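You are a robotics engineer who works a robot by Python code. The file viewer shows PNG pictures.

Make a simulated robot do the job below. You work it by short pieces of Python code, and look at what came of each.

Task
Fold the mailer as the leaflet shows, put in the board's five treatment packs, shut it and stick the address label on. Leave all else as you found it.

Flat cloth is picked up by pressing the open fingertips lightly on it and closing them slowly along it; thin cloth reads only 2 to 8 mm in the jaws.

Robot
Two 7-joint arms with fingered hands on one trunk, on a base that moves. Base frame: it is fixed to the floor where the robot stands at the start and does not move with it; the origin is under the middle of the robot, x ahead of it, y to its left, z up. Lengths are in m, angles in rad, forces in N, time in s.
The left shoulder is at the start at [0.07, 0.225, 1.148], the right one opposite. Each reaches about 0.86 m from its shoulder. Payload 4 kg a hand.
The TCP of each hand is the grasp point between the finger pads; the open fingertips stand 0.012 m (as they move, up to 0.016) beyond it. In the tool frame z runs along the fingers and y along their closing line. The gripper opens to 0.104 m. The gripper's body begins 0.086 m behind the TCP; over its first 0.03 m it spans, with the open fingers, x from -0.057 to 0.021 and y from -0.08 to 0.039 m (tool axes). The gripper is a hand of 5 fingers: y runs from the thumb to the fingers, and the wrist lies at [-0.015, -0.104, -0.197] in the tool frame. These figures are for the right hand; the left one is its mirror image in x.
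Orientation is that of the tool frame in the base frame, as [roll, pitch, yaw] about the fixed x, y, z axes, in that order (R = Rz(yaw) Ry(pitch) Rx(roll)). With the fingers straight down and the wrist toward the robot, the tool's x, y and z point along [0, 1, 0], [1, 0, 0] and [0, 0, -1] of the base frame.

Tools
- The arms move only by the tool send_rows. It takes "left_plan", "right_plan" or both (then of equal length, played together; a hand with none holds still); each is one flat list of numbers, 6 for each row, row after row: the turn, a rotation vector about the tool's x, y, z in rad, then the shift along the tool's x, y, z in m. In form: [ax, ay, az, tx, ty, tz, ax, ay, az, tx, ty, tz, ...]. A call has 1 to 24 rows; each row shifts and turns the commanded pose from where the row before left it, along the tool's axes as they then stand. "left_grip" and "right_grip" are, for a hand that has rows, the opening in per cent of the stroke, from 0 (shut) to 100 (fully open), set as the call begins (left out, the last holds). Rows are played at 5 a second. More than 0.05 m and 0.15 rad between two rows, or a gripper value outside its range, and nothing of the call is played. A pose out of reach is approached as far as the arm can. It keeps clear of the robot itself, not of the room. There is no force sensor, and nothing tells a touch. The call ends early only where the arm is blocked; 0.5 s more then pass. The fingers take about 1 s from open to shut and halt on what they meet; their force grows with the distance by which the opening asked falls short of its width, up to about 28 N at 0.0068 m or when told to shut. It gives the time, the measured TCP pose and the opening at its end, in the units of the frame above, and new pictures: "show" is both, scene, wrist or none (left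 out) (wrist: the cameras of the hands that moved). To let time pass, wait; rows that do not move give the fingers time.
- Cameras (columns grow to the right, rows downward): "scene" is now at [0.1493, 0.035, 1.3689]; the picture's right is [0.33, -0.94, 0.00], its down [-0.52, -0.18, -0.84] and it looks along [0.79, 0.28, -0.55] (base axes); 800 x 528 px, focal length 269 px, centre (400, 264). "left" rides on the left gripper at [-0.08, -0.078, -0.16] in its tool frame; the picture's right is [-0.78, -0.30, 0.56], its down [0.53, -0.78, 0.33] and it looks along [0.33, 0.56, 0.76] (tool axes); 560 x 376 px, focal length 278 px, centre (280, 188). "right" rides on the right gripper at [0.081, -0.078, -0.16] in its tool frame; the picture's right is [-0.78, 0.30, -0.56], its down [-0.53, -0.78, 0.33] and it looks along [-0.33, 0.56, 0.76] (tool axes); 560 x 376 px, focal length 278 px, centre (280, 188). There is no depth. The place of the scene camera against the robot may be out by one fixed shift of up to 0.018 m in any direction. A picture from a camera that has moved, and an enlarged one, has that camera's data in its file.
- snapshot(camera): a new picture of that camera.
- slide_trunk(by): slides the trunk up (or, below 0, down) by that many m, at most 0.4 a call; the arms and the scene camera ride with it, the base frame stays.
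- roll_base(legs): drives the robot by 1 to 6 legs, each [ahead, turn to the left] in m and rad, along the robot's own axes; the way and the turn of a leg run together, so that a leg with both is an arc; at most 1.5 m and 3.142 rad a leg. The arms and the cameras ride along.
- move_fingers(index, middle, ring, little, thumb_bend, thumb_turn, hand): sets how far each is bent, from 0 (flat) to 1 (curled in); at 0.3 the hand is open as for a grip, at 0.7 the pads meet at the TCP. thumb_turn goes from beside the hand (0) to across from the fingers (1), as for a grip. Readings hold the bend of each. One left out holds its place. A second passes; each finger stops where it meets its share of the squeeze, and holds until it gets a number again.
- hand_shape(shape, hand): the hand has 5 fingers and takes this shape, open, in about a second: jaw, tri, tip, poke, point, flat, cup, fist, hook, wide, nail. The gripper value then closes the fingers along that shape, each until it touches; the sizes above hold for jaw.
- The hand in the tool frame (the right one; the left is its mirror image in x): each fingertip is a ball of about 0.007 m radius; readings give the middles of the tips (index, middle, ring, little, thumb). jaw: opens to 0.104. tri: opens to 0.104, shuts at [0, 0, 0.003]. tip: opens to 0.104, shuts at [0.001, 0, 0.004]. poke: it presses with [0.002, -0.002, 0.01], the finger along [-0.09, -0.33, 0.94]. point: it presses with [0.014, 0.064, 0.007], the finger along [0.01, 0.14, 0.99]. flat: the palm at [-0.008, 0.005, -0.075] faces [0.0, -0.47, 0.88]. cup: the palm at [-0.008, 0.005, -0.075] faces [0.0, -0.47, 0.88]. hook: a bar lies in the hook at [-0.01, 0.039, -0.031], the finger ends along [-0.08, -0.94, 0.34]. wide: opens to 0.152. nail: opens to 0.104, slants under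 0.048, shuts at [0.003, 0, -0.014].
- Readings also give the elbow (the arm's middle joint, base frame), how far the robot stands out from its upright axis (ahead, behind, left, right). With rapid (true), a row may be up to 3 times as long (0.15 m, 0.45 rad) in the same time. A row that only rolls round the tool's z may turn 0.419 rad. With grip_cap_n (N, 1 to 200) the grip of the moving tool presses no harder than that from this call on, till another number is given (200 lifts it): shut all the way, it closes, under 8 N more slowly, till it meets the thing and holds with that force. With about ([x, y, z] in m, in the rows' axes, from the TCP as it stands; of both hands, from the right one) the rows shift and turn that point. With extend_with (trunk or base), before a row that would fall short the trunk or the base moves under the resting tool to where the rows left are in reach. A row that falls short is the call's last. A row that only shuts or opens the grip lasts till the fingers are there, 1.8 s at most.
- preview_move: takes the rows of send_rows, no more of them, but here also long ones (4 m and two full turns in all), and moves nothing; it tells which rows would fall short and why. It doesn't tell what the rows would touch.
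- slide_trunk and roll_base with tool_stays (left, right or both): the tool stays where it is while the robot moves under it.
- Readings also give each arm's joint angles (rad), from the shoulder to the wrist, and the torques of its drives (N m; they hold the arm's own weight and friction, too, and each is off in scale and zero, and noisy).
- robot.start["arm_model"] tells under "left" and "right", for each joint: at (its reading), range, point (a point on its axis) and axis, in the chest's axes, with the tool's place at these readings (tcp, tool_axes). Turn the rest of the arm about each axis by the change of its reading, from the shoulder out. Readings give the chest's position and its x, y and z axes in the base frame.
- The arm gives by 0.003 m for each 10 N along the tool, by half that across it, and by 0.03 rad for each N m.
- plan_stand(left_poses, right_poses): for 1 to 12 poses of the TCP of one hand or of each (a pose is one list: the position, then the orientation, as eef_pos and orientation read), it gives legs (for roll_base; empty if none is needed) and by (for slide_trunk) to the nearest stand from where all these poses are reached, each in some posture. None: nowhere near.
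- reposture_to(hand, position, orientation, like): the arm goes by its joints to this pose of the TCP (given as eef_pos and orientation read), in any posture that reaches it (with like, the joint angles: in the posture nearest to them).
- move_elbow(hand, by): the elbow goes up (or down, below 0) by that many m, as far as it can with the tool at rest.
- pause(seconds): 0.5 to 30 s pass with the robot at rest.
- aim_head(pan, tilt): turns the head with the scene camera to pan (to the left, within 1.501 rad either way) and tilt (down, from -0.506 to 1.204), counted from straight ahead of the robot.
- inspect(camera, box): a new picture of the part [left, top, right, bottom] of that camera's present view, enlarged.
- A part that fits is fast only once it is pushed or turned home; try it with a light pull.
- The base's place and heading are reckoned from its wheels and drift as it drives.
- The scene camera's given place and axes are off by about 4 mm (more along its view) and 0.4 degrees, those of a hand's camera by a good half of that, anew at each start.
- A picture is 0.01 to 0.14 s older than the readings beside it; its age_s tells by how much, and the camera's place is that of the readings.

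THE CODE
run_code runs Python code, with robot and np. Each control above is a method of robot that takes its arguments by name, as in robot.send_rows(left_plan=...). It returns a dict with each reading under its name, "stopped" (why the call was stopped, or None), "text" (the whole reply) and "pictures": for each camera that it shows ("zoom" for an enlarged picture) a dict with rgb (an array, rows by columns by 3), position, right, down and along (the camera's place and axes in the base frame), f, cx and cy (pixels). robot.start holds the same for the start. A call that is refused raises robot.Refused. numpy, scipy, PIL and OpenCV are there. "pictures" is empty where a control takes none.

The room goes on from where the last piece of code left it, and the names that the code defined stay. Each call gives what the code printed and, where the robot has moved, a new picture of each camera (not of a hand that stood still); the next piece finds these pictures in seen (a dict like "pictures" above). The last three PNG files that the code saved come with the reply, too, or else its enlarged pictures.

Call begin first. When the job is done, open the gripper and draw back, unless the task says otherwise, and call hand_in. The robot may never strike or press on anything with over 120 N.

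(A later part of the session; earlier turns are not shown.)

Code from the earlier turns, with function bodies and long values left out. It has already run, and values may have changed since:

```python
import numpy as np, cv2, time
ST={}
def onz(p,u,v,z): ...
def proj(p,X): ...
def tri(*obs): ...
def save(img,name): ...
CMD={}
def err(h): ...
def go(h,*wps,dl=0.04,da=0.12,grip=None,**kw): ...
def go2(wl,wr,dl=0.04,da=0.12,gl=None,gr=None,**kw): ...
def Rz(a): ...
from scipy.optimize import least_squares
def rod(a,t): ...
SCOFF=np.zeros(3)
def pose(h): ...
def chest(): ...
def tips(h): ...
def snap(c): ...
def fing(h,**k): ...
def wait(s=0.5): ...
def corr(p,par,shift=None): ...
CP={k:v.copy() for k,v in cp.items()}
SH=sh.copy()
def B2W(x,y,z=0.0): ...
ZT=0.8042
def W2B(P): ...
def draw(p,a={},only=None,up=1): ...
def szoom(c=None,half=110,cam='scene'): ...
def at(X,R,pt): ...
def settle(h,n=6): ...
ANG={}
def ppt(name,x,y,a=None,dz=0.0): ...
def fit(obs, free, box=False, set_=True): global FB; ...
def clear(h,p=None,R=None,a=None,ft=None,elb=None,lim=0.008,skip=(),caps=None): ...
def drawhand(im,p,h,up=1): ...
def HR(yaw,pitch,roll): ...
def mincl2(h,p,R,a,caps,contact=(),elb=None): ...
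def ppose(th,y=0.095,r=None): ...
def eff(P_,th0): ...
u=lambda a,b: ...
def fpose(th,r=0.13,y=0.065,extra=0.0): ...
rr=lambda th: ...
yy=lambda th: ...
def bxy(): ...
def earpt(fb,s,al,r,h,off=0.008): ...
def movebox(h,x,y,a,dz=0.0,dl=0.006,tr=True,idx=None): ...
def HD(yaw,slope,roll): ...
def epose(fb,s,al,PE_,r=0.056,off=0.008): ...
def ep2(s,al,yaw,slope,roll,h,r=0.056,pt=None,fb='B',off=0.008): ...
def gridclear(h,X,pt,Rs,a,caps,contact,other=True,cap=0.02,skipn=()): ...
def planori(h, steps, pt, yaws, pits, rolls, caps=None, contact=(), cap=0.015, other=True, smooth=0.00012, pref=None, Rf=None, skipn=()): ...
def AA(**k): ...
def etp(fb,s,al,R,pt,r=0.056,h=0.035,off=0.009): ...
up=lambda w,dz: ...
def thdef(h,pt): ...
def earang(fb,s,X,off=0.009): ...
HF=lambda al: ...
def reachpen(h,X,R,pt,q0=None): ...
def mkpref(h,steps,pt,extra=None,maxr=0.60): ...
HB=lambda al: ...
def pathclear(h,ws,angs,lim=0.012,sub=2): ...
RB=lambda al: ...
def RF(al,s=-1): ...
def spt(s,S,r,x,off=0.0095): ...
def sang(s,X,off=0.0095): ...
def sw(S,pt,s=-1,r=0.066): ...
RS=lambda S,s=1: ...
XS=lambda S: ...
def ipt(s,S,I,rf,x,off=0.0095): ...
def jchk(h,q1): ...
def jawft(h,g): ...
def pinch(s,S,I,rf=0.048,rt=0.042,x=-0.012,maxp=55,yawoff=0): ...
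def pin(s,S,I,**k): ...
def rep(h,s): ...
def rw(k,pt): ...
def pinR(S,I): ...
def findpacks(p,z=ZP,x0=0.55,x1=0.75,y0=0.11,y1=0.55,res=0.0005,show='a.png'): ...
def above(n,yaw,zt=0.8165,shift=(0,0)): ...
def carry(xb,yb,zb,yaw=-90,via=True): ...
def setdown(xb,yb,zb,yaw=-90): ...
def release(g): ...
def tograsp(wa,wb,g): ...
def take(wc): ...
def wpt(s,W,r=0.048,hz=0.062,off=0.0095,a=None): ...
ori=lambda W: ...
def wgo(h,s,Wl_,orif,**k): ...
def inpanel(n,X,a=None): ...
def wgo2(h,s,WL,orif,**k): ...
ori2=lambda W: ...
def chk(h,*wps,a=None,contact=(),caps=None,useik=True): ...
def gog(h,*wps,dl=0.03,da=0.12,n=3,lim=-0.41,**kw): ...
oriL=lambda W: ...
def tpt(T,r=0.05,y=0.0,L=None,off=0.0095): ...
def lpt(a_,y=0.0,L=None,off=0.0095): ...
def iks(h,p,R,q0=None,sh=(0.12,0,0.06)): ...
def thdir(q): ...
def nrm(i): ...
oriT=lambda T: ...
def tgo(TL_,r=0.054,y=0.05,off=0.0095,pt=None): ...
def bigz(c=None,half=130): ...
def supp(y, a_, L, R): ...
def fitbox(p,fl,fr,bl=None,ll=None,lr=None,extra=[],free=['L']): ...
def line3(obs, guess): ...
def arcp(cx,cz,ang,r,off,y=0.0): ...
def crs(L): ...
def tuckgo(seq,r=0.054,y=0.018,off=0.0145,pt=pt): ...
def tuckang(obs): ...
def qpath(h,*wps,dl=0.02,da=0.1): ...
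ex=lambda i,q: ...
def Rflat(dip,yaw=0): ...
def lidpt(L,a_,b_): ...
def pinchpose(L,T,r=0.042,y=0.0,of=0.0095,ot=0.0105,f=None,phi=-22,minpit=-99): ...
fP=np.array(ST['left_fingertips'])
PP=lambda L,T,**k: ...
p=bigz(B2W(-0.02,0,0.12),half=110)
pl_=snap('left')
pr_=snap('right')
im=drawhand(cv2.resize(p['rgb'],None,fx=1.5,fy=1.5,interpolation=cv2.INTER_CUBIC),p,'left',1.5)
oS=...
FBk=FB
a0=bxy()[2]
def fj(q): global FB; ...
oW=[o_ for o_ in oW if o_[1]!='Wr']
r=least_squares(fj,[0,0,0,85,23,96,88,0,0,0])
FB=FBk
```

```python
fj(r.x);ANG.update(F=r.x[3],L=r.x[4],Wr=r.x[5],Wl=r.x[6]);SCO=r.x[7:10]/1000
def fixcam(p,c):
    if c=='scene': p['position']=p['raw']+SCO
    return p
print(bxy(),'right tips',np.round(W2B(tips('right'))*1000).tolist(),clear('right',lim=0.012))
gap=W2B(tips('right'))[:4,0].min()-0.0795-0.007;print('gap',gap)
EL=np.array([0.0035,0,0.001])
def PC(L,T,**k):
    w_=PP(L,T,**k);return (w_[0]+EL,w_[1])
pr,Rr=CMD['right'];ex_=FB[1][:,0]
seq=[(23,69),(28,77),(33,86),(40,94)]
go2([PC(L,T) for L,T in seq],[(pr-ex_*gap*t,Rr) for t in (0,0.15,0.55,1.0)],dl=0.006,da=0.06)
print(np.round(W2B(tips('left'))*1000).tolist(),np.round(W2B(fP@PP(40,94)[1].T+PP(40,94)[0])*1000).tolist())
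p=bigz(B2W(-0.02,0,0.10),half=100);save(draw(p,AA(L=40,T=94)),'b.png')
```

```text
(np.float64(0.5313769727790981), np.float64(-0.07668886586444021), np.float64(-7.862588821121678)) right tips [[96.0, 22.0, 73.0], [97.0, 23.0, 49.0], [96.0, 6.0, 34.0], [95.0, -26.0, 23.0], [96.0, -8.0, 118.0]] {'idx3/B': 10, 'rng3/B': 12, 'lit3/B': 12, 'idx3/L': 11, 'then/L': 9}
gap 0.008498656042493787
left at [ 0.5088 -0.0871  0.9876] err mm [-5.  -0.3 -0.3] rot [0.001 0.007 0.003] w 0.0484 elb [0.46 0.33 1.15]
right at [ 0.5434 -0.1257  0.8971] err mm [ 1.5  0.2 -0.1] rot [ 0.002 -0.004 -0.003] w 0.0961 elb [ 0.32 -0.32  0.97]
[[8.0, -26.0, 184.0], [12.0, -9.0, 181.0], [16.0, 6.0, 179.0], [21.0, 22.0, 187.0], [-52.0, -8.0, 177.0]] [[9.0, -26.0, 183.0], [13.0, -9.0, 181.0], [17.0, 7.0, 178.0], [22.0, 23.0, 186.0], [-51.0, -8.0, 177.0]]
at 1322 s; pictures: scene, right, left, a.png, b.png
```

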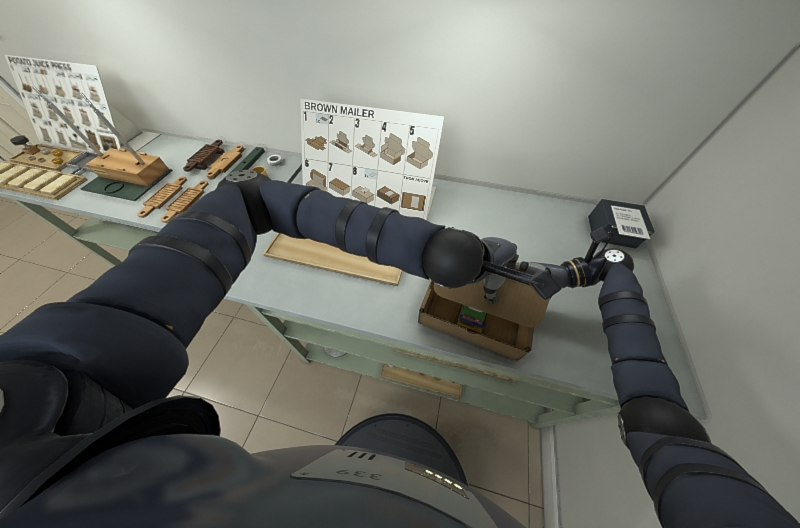

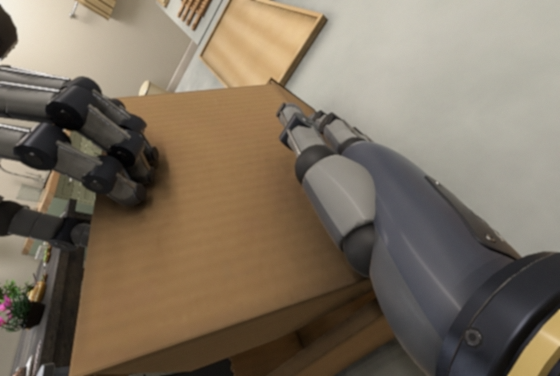

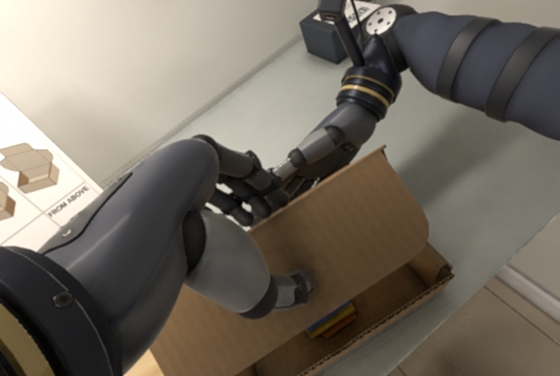

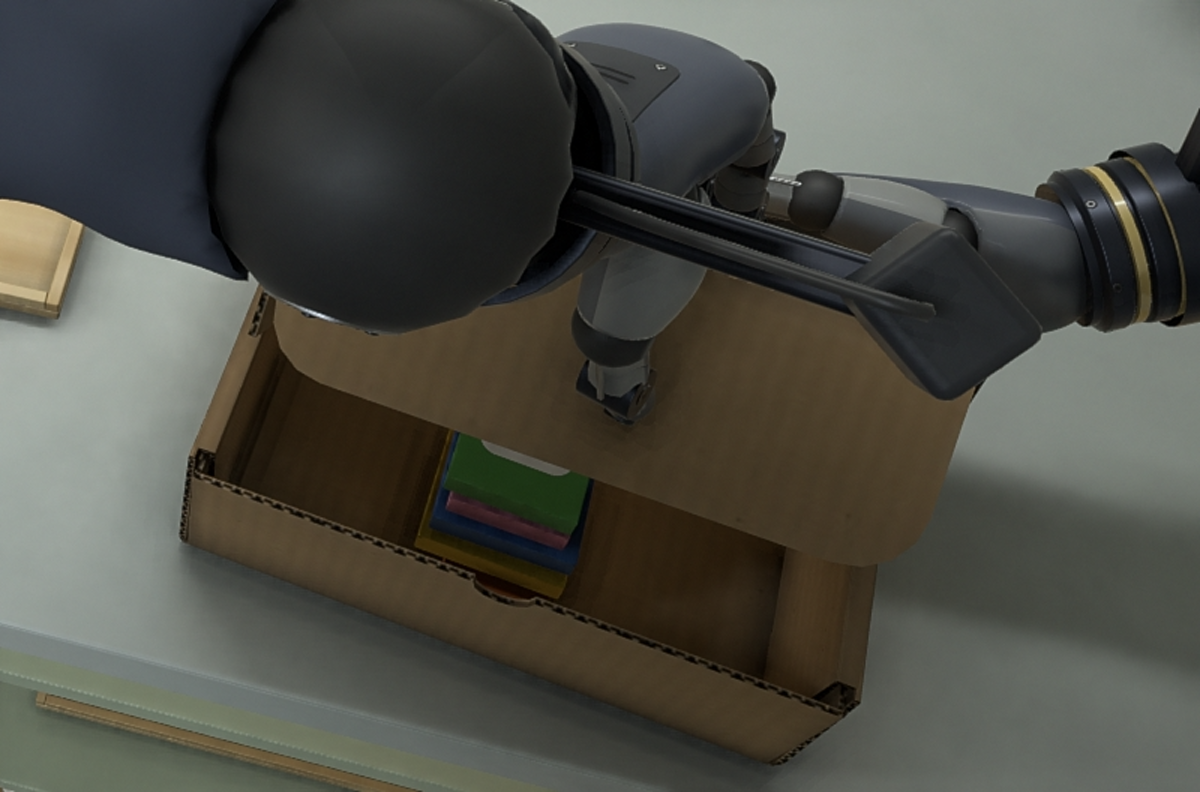

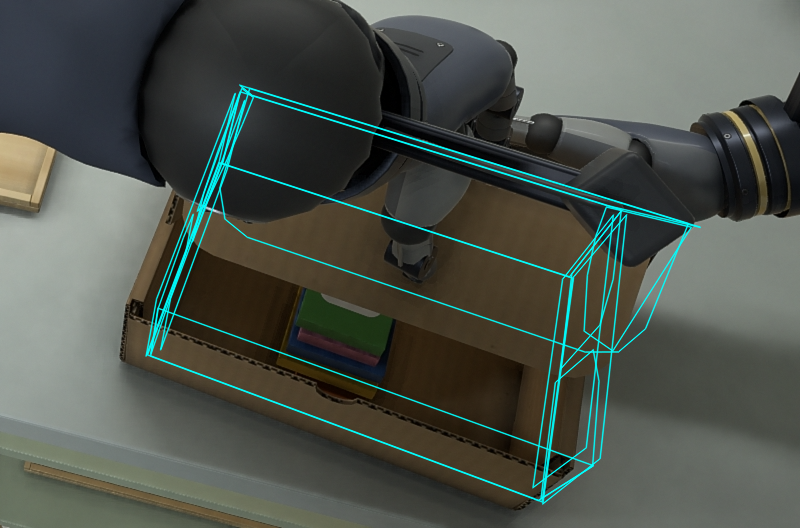

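```python
for nm in ('p1','p0','pl_','pr_','p'):
    q_=globals()[nm];print(nm,q_['scene'],q_['position']-q_['raw'],np.round(q_['along'],4),np.round(q_['right'],4))
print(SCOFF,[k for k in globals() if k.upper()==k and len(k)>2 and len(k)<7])
```

```text
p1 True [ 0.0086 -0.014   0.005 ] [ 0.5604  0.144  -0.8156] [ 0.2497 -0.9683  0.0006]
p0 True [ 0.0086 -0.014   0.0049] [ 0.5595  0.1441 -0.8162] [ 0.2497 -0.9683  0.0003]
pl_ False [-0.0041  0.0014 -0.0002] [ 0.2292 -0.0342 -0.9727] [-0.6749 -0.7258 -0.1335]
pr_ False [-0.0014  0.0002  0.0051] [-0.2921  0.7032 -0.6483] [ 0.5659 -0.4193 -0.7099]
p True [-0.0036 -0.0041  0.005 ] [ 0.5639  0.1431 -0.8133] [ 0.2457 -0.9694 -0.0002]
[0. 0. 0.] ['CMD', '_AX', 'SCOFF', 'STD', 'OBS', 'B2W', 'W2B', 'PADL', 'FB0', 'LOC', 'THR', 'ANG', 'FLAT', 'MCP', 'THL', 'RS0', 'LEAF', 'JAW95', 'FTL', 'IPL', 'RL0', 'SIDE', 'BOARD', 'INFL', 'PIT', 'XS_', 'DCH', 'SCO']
at 1322 s; pictures: none, as the robot has not moved
```

```python
def fixcam(p,c):
    return corr(p,CP[c],chest()[1]@SH+SCO if c=='scene' else None)
p=szoom(B2W(-0.02,0,0.10),half=100);pl_=snap('left');pr_=snap('right')
a_=AA(L=40,T=94)
def drawc(pic,a,up=1):
    im=draw(pic,a,only=('F','Sl','Sr','Wr','Wl'),up=up)
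    for pts in ([('L',151,106),('L',302,106),('L',302,-106),('L',151,-106)],):
        uv=proj(pic,np.array([ppt(n,x,y,a) for n,x,y in pts]))*up;cv2.polylines(im,[uv.astype(np.int32)],False,(255,0,255),1,cv2.LINE_AA)
    t=np.radians(a['T']);e=lidpt(a['L'],0.151+0.069*np.cos(t),0.069*np.sin(t))
    uv=proj(pic,np.array([B2W(e[0],y,e[1]) for y in (0.08,-0.08)]))*up;cv2.polylines(im,[uv.astype(np.int32)],False,(255,255,0),1,cv2.LINE_AA)
    return im
save(drawc(p,a_,1.5),'a.png');save(drawc(pl_,a_,2),'b.png')
```

```text
at 1322 s; pictures: a.png, b.png
```

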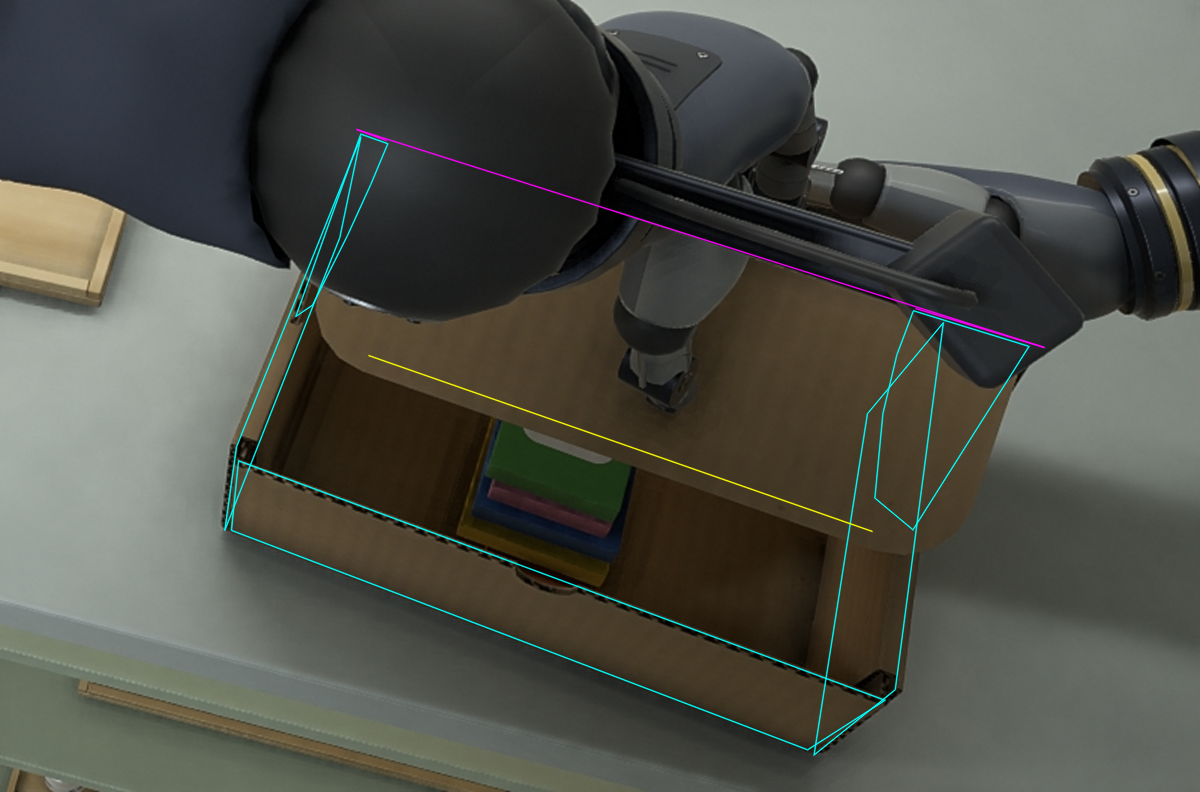

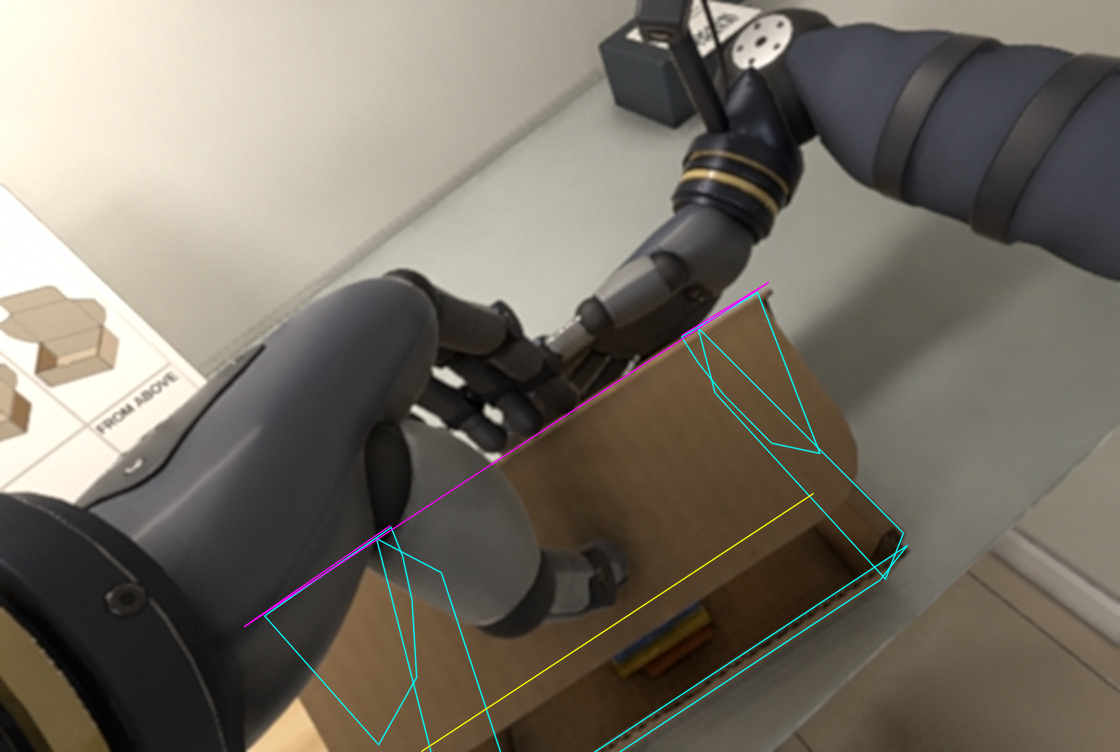

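```python
def LT(tipobs,creaseobs=None):
    tp=line3(tipobs,[-0.07,0.12]);h=lidpt(0,0,0)*1000;d=tp[0]-h;rad=np.linalg.norm(d);pol=np.degrees(np.arctan2(-d[0],d[1]))
    T=np.degrees(np.arccos((rad**2-151**2-70**2)/(2*151*70)));L=pol-np.degrees(np.arctan2(70*np.sin(np.radians(T)),151+70*np.cos(np.radians(T))))+90-ANG['B']
    print('tip',tp,'radius %.1f -> L %.1f T %.1f'%(rad,L,T));return L,T
LT([(pl_,400,262),(pl_,260,360),(p,*u(420,387)),(p,*u(800,528))])
print('wall top',line3([(pl_,380,327),(pl_,330,362),(p,*u(400,520)),(p,*u(750,652))],[-0.08,0.076]))
print('lid corner',np.round(W2B(onz(pl_,386,146,ZT+lidpt(41,0.151,0)[1]))*1000),lidpt(41,0.151,0))
print('orange front',[np.round(W2B(onz(pl_,a,b,ZT+0.006))*1000) for a,b in ((330,338),(355,320))])
z=szoom(B2W(-0.06,0,0.02),half=50,cam='left');save(z['rgb'],'a.png')
```

```text
tip (array([-72.7, 155. ]), array([-1.4,  1.4, -1.1,  1.2])) radius 170.9 -> L 41.2 T 85.9
wall top (array([-86.3,  87.7]), array([-0.6,  0.6, -0.4,  0.4]))
lid corner [ -15. -105.  195.] [-0.0145  0.1947]
orange front [array([-56.,  14.,   6.]), array([-55., -19.,   6.])]
at 1322 s; pictures: a.png
```

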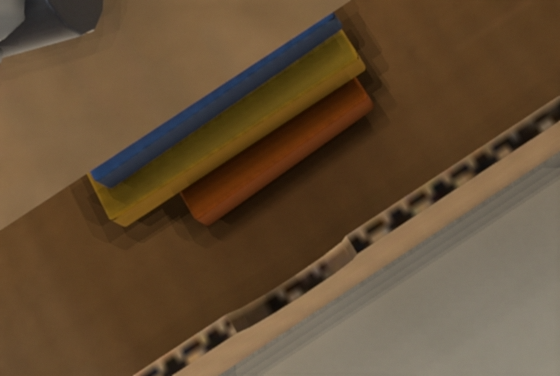

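```python
seq=[(46,100),(53,105),(60,107)]
go('left',*[PC(L,T) for L,T in seq],dl=0.008,da=0.07)
print(np.round(W2B(tips('left'))*1000).tolist(),ST['left_joint angles'])
p=szoom(B2W(-0.04,0,0.09),half=100);pl_=snap('left');a_=AA(L=61,T=100)
save(drawc(p,a_,1.5),'a.png');save(drawc(pl_,a_,2),'b.png')
```

```text
left at [ 0.4851 -0.0842  0.9418] err mm [-5.9 -0.7 -0.6] rot [ 0.004  0.004 -0.005] w 0.0481 elb [0.44 0.32 1.09]
[[-18.0, -27.0, 148.0], [-14.0, -10.0, 147.0], [-9.0, 6.0, 146.0], [-7.0, 22.0, 156.0], [-71.0, -8.0, 121.0]] [1.161, 0.274, -1.815, 2.169, -0.082, -1.424, 1.763]
at 1324 s; pictures: scene, right, left, a.png, b.png
```

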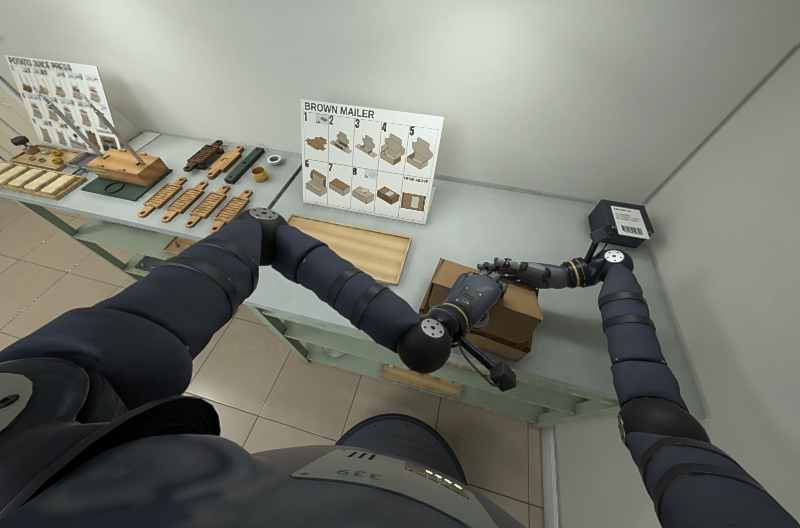

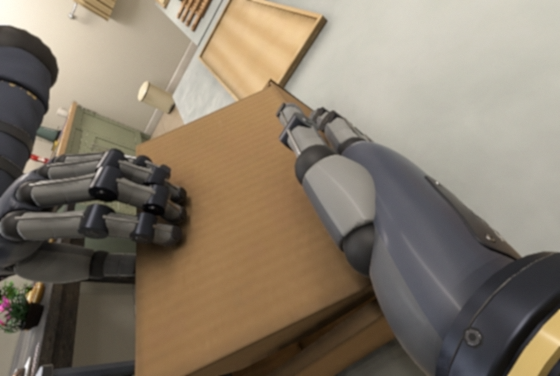

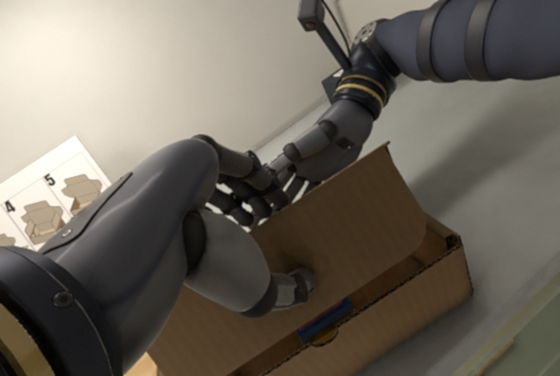

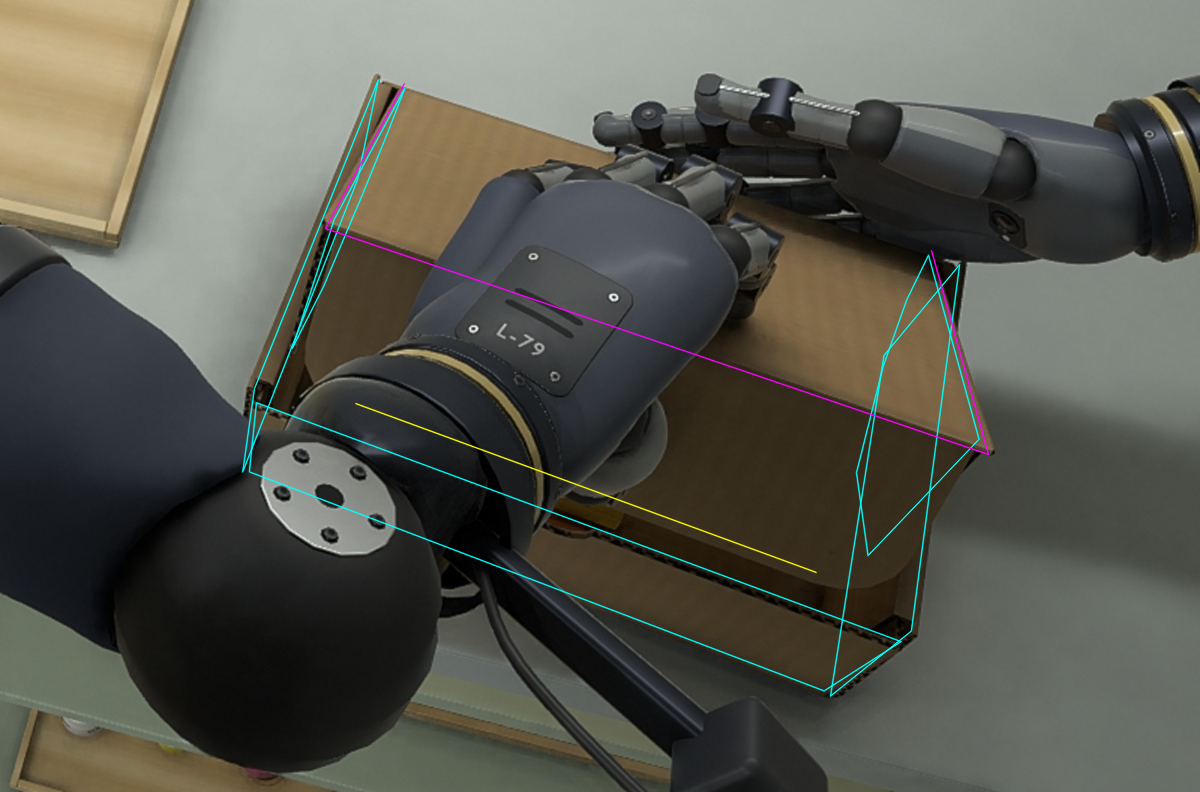

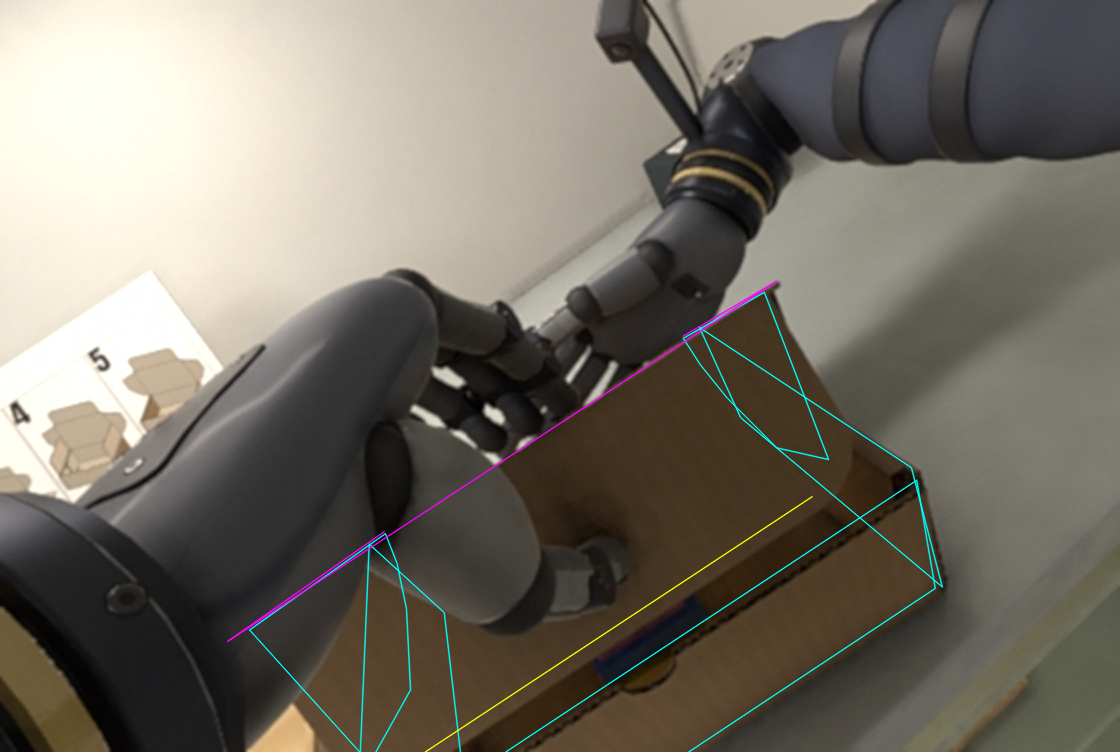

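```python
save(cv2.resize(p['rgb'][300:480,360:640],None,fx=4,fy=4,interpolation=cv2.INTER_CUBIC),'a.png')
save(cv2.resize(pl_['rgb'][220:376,230:480],None,fx=4,fy=4,interpolation=cv2.INTER_CUBIC),'b.png')
LT([(pl_,390,266.5),(pl_,250,361),(p,*u(640,516)),(p,*u(800,580))])
wt=line3([(pl_,400,282),(pl_,280,365),(p,*u(650,556)),(p,*u(820,620))],[-0.08,0.076]);print(wt,np.linalg.norm(wt[0]-lidpt(0,0,0)*1000))
```

```text
tip (array([-75.6,  84.8]), array([-0.5,  0.5, -0.8,  0.8])) radius 154.6 -> L 63.1 T 100.3
(array([-82.8,  74.4]), array([-0.9,  0.9, -0.2,  0.1])) 161.59977831435089
at 1324 s; pictures: a.png, b.png
```

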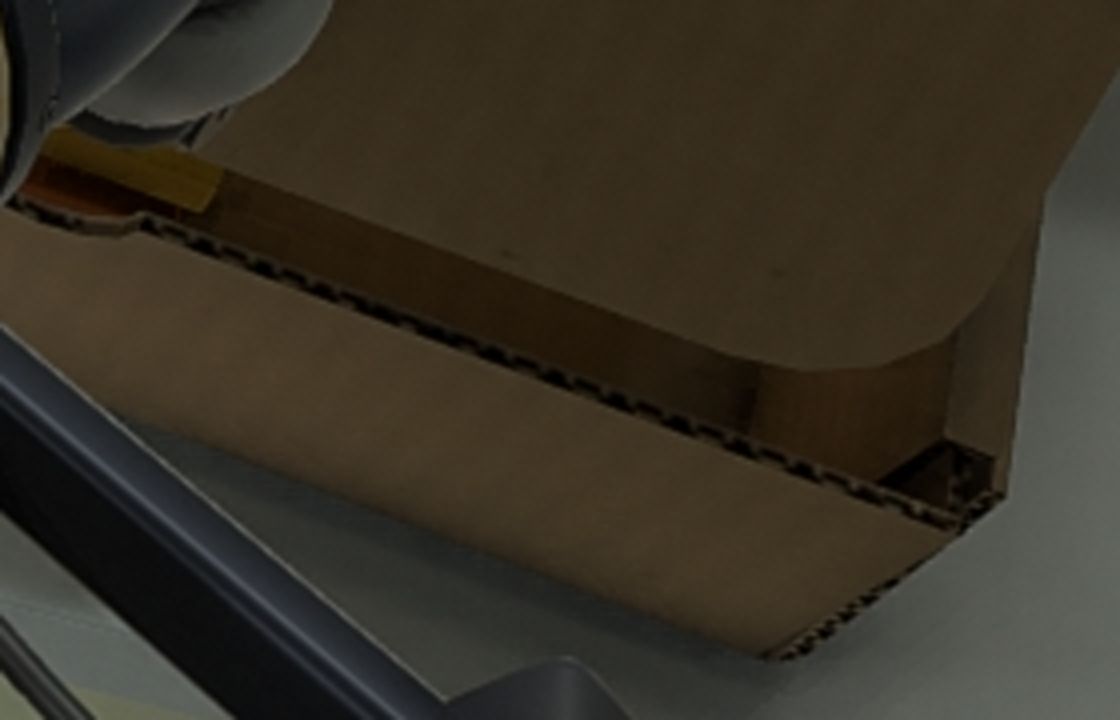

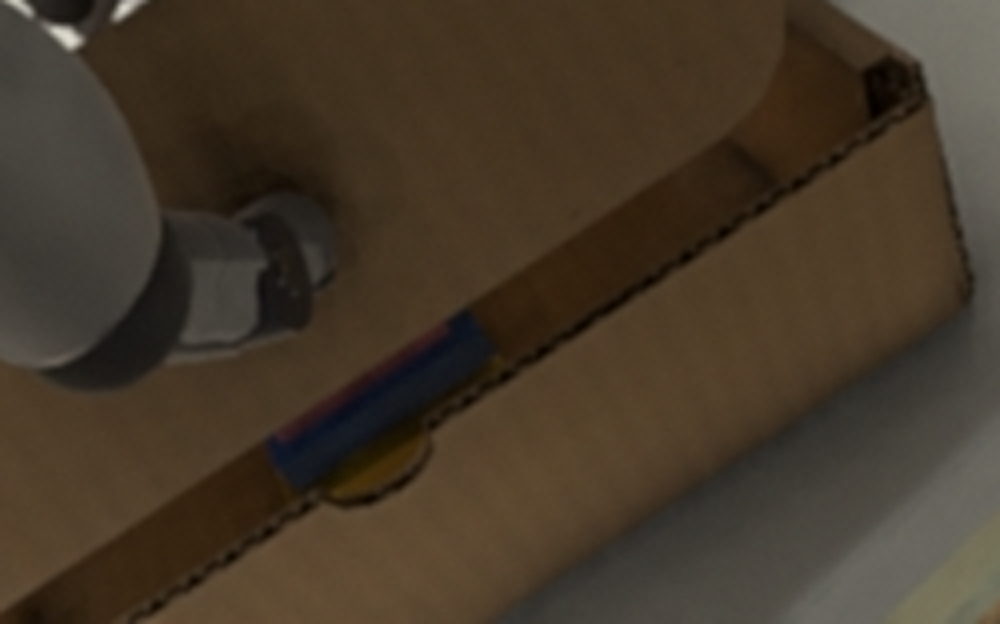

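```python
go('left',*[PC(L,T) for L,T in [(65,107),(70,105.5)]],dl=0.006,da=0.06)
z1=szoom(B2W(-0.07,-0.03,0.08),half=60);save(z1['rgb'],'b.png')
fing('left',thumb_bend=0.33)
print(np.round(W2B(tips('left'))*1000).tolist(),ST['left_bend'])
p=bigz(B2W(-0.04,0,0.09),half=100)
```

```text
left at [ 0.4776 -0.0814  0.9206] err mm [-3.7  0.8 -0.3] rot [ 0.004  0.    -0.002] w 0.0485 elb [0.42 0.31 1.07]
[[-27.0, -25.0, 132.0], [-23.0, -8.0, 132.0], [-18.0, 7.0, 131.0], [-18.0, 23.0, 141.0], [-93.0, 1.0, 81.0]] [0.51, 0.52, 0.51, 0.51, 0.33, 1.0]
at 1327 s; pictures: scene, left, b.png, a.png
```

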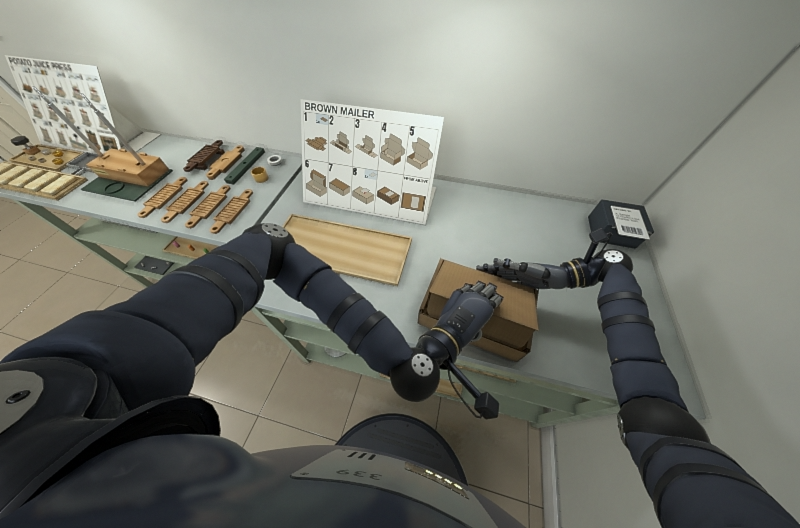

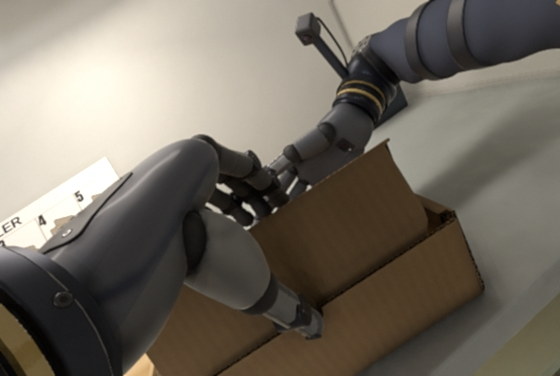

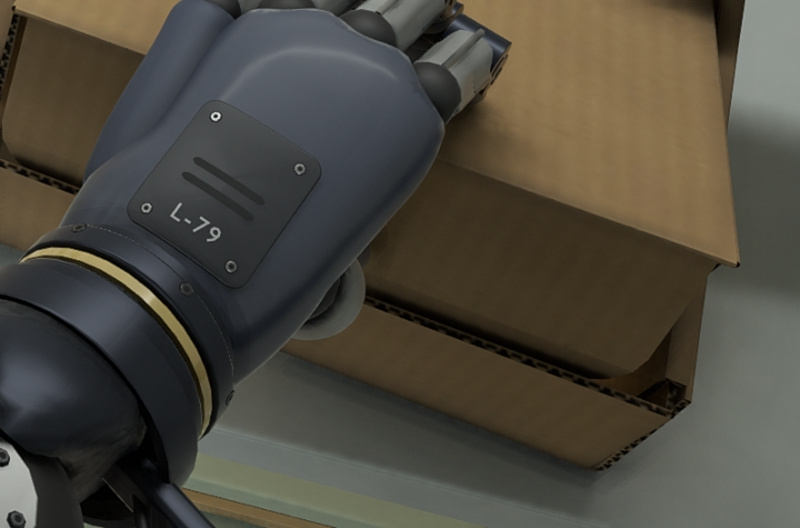

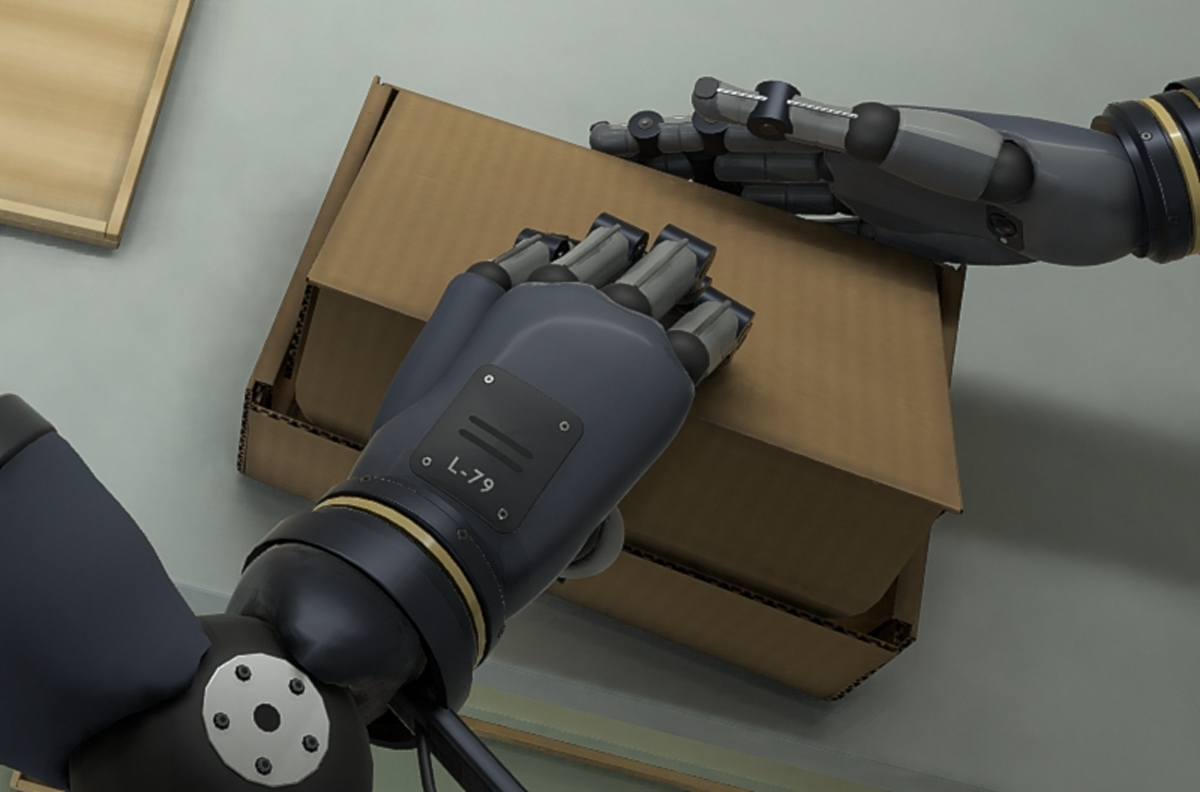

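```python
fing('left',thumb_bend=0.1)
fQ=np.array(ST['left_fingertips'])
def lidpress(L,pit,a_=0.117,y=-0.008,of=0.0085,phi=-20):
    l=np.radians(L+ANG['B']-90);n=FB[1]@np.array([np.cos(l),0,np.sin(l)]);R_=rod(n,np.radians(phi))@HR(0,pit,0)
    X=lidpt(L,a_,-of);p_,_=at(B2W(X[0],y,X[1]),R_,fQ[1]);h=lidpt(L,0,0)
    d=((fQ[:3]@R_.T+p_-B2W(h[0],0,h[1]))@n).min()-of
    return p_-n*d+EL,R_
ws=[lidpress(L,pit) for L,pit in ((73,35),(80,32),(87,28),(91,26))]
print(CMD['left'][0],ws[0][0],[np.round(W2B(w_[1]@fQ[4]+w_[0])*1000).tolist() for w_ in ws],np.round(qpath('left',*ws)[-1],2))
go('left',*ws,dl=0.006,da=0.05)
print(np.round(W2B(tips('left'))*1000).tolist())
p=bigz(B2W(-0.03,0,0.07),half=95)
```

```text
[ 0.4812 -0.0821  0.9209] [ 0.477  -0.0804  0.9152] [[-113.0, 11.0, 70.0], [-120.0, 15.0, 62.0], [-126.0, 19.0, 56.0], [-129.0, 21.0, 51.0]] [ 1.11  0.22 -1.96  2.1  -0.18 -1.46  1.7   0.3   0.  ]
left at [ 0.463  -0.0745  0.8836] err mm [-2.8  1.2 -0.5] rot [ 0.003 -0.004  0.002] w 0.0915 elb [0.43 0.3  1.07]
[[-42.0, -23.0, 89.0], [-35.0, -7.0, 90.0], [-32.0, 9.0, 93.0], [-30.0, 23.0, 105.0], [-132.0, 22.0, 51.0]]
at 1331 s; pictures: scene, left, a.png
```

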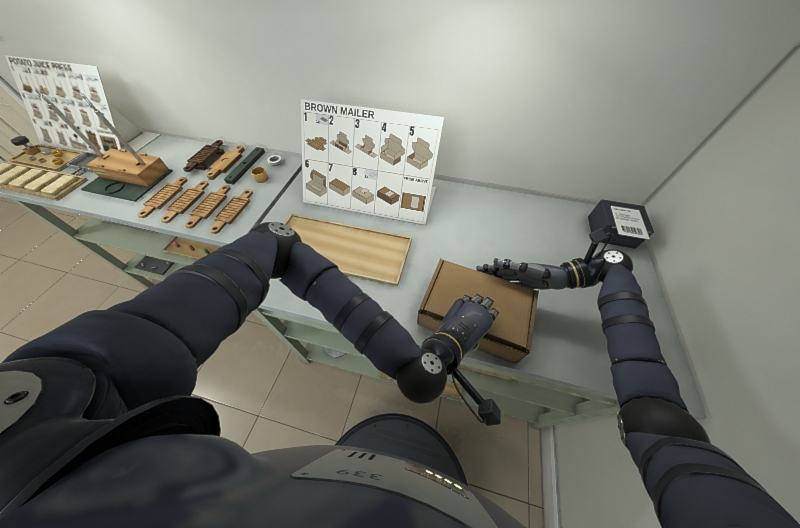

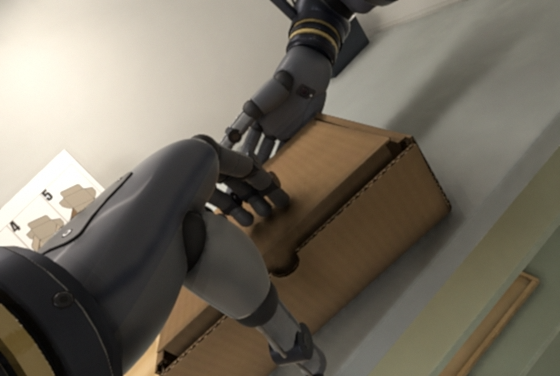

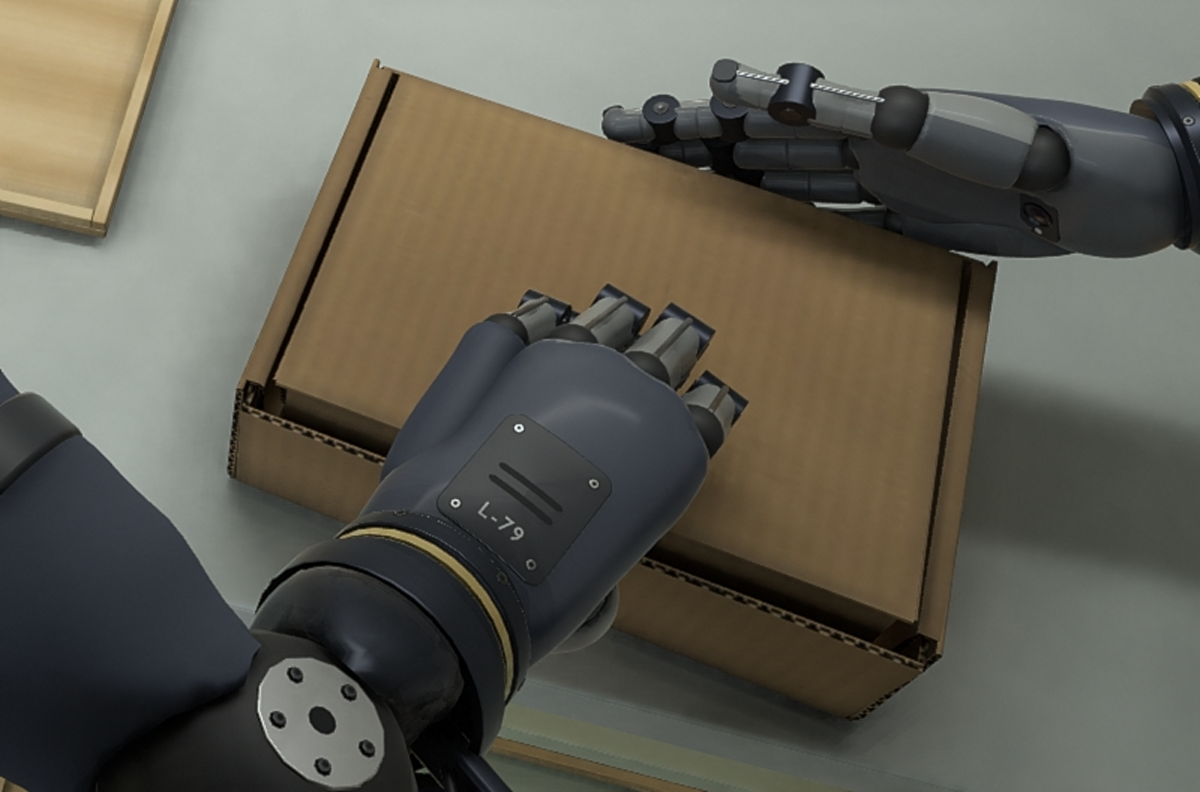

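```python
for L in (92.5,94,95.5):
    go('left',lidpress(L,26),dl=0.003,quiet=True);e=err('left')[0]
    print(L,np.round(e*1000,1),np.round(W2B(tips('left'))[:3,2]*1000,1),ST['left_joint torques'][:4])
    if e[2]>0.002: break
p=bigz(B2W(-0.03,0,0.07),half=95);z=szoom(B2W(-0.07,-0.09,0.07),half=50,cam='left');save(z['rgb'],'b.png')
```

```text
92.5 [-3.5  0.8  0.2] [86.3 87.8 90.3] [10.57, -0.27, 4.69, 3.16]
94 [-3.9 -0.3  0.4] [83.3 84.9 87.5] [11.09, 0.31, 4.89, 2.63]
95.5 [-2.4 -0.9 -0.5] [79.3 81.  83.9] [10.65, -0.13, 5.43, 2.85]
at 1333 s; pictures: scene, left, a.png, b.png
```

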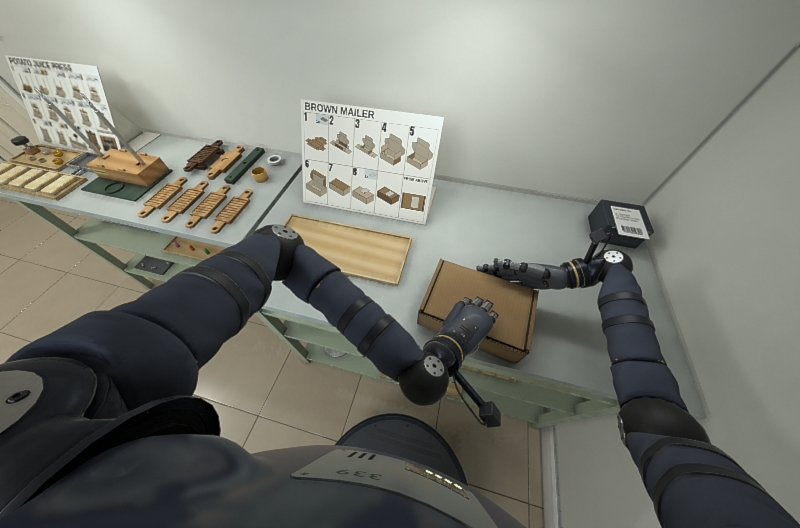

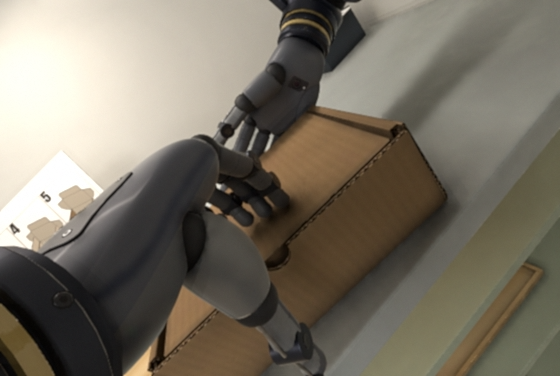

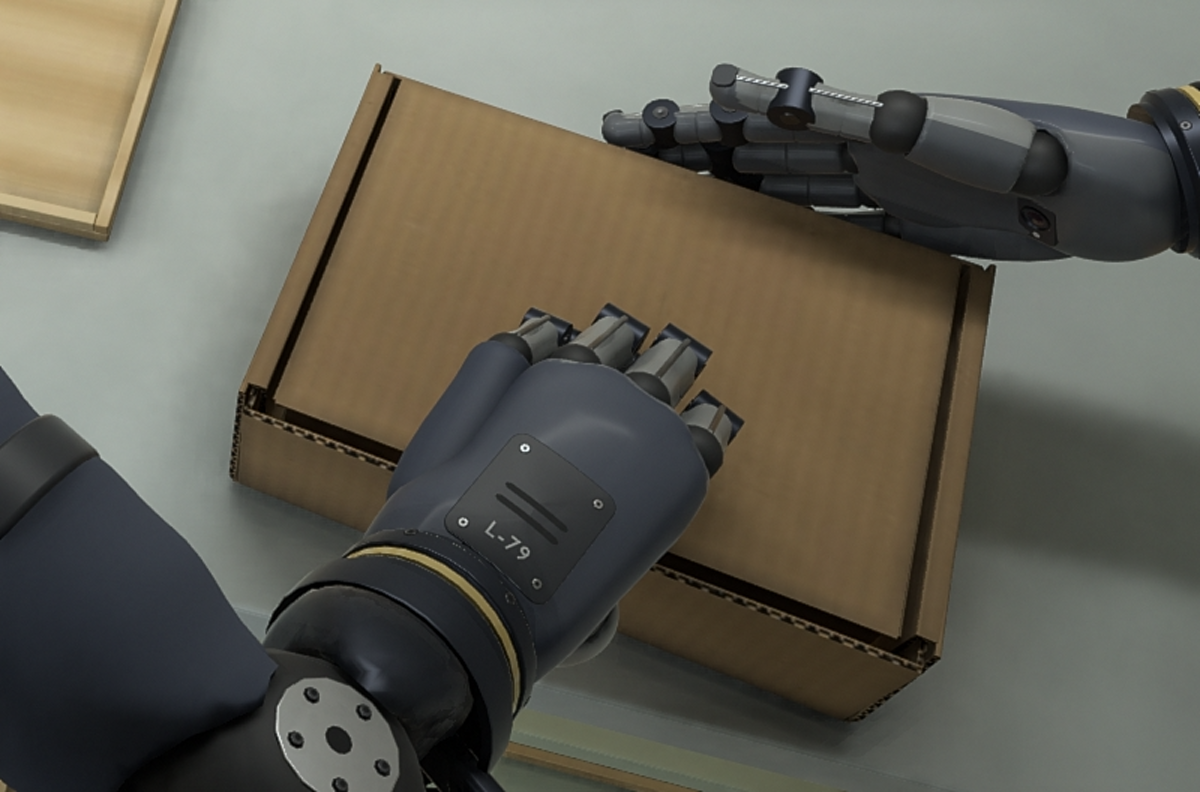

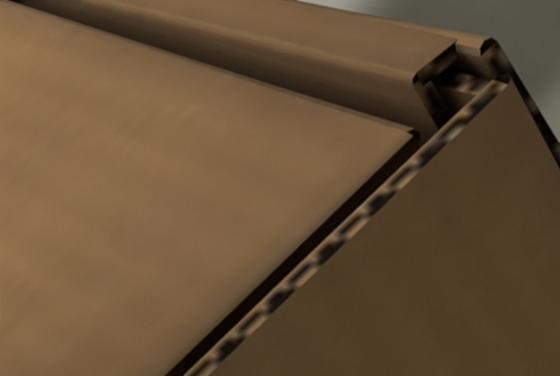

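```python
for b in (0.45,0.54,0.6):
    fing('left',thumb_bend=b);settle('left');print(b,np.round(W2B(tips('left'))*1000).tolist(),ST['left_bend'][4],np.round(W2B(tips('right'))[:4,0]*1000,1))
p=bigz(B2W(-0.03,0,0.07),half=95)
```

```text
0.45 [[-42.0, -25.0, 79.0], [-36.0, -9.0, 81.0], [-32.0, 6.0, 84.0], [-30.0, 20.0, 97.0], [-102.0, 5.0, 50.0]] 0.44 [87.3 88.4 85.5 84.9]
0.54 [[-42.0, -25.0, 79.0], [-36.0, -9.0, 81.0], [-32.0, 6.0, 84.0], [-30.0, 20.0, 97.0], [-91.0, -1.0, 54.0]] 0.53 [87.3 88.5 85.5 84.9]
0.6 [[-44.0, -25.0, 80.0], [-36.0, -8.0, 82.0], [-33.0, 7.0, 85.0], [-31.0, 21.0, 97.0], [-84.0, -6.0, 62.0]] 0.61 [87.4 88.6 86.7 86.1]
at 1337 s; pictures: scene, left, a.png
```

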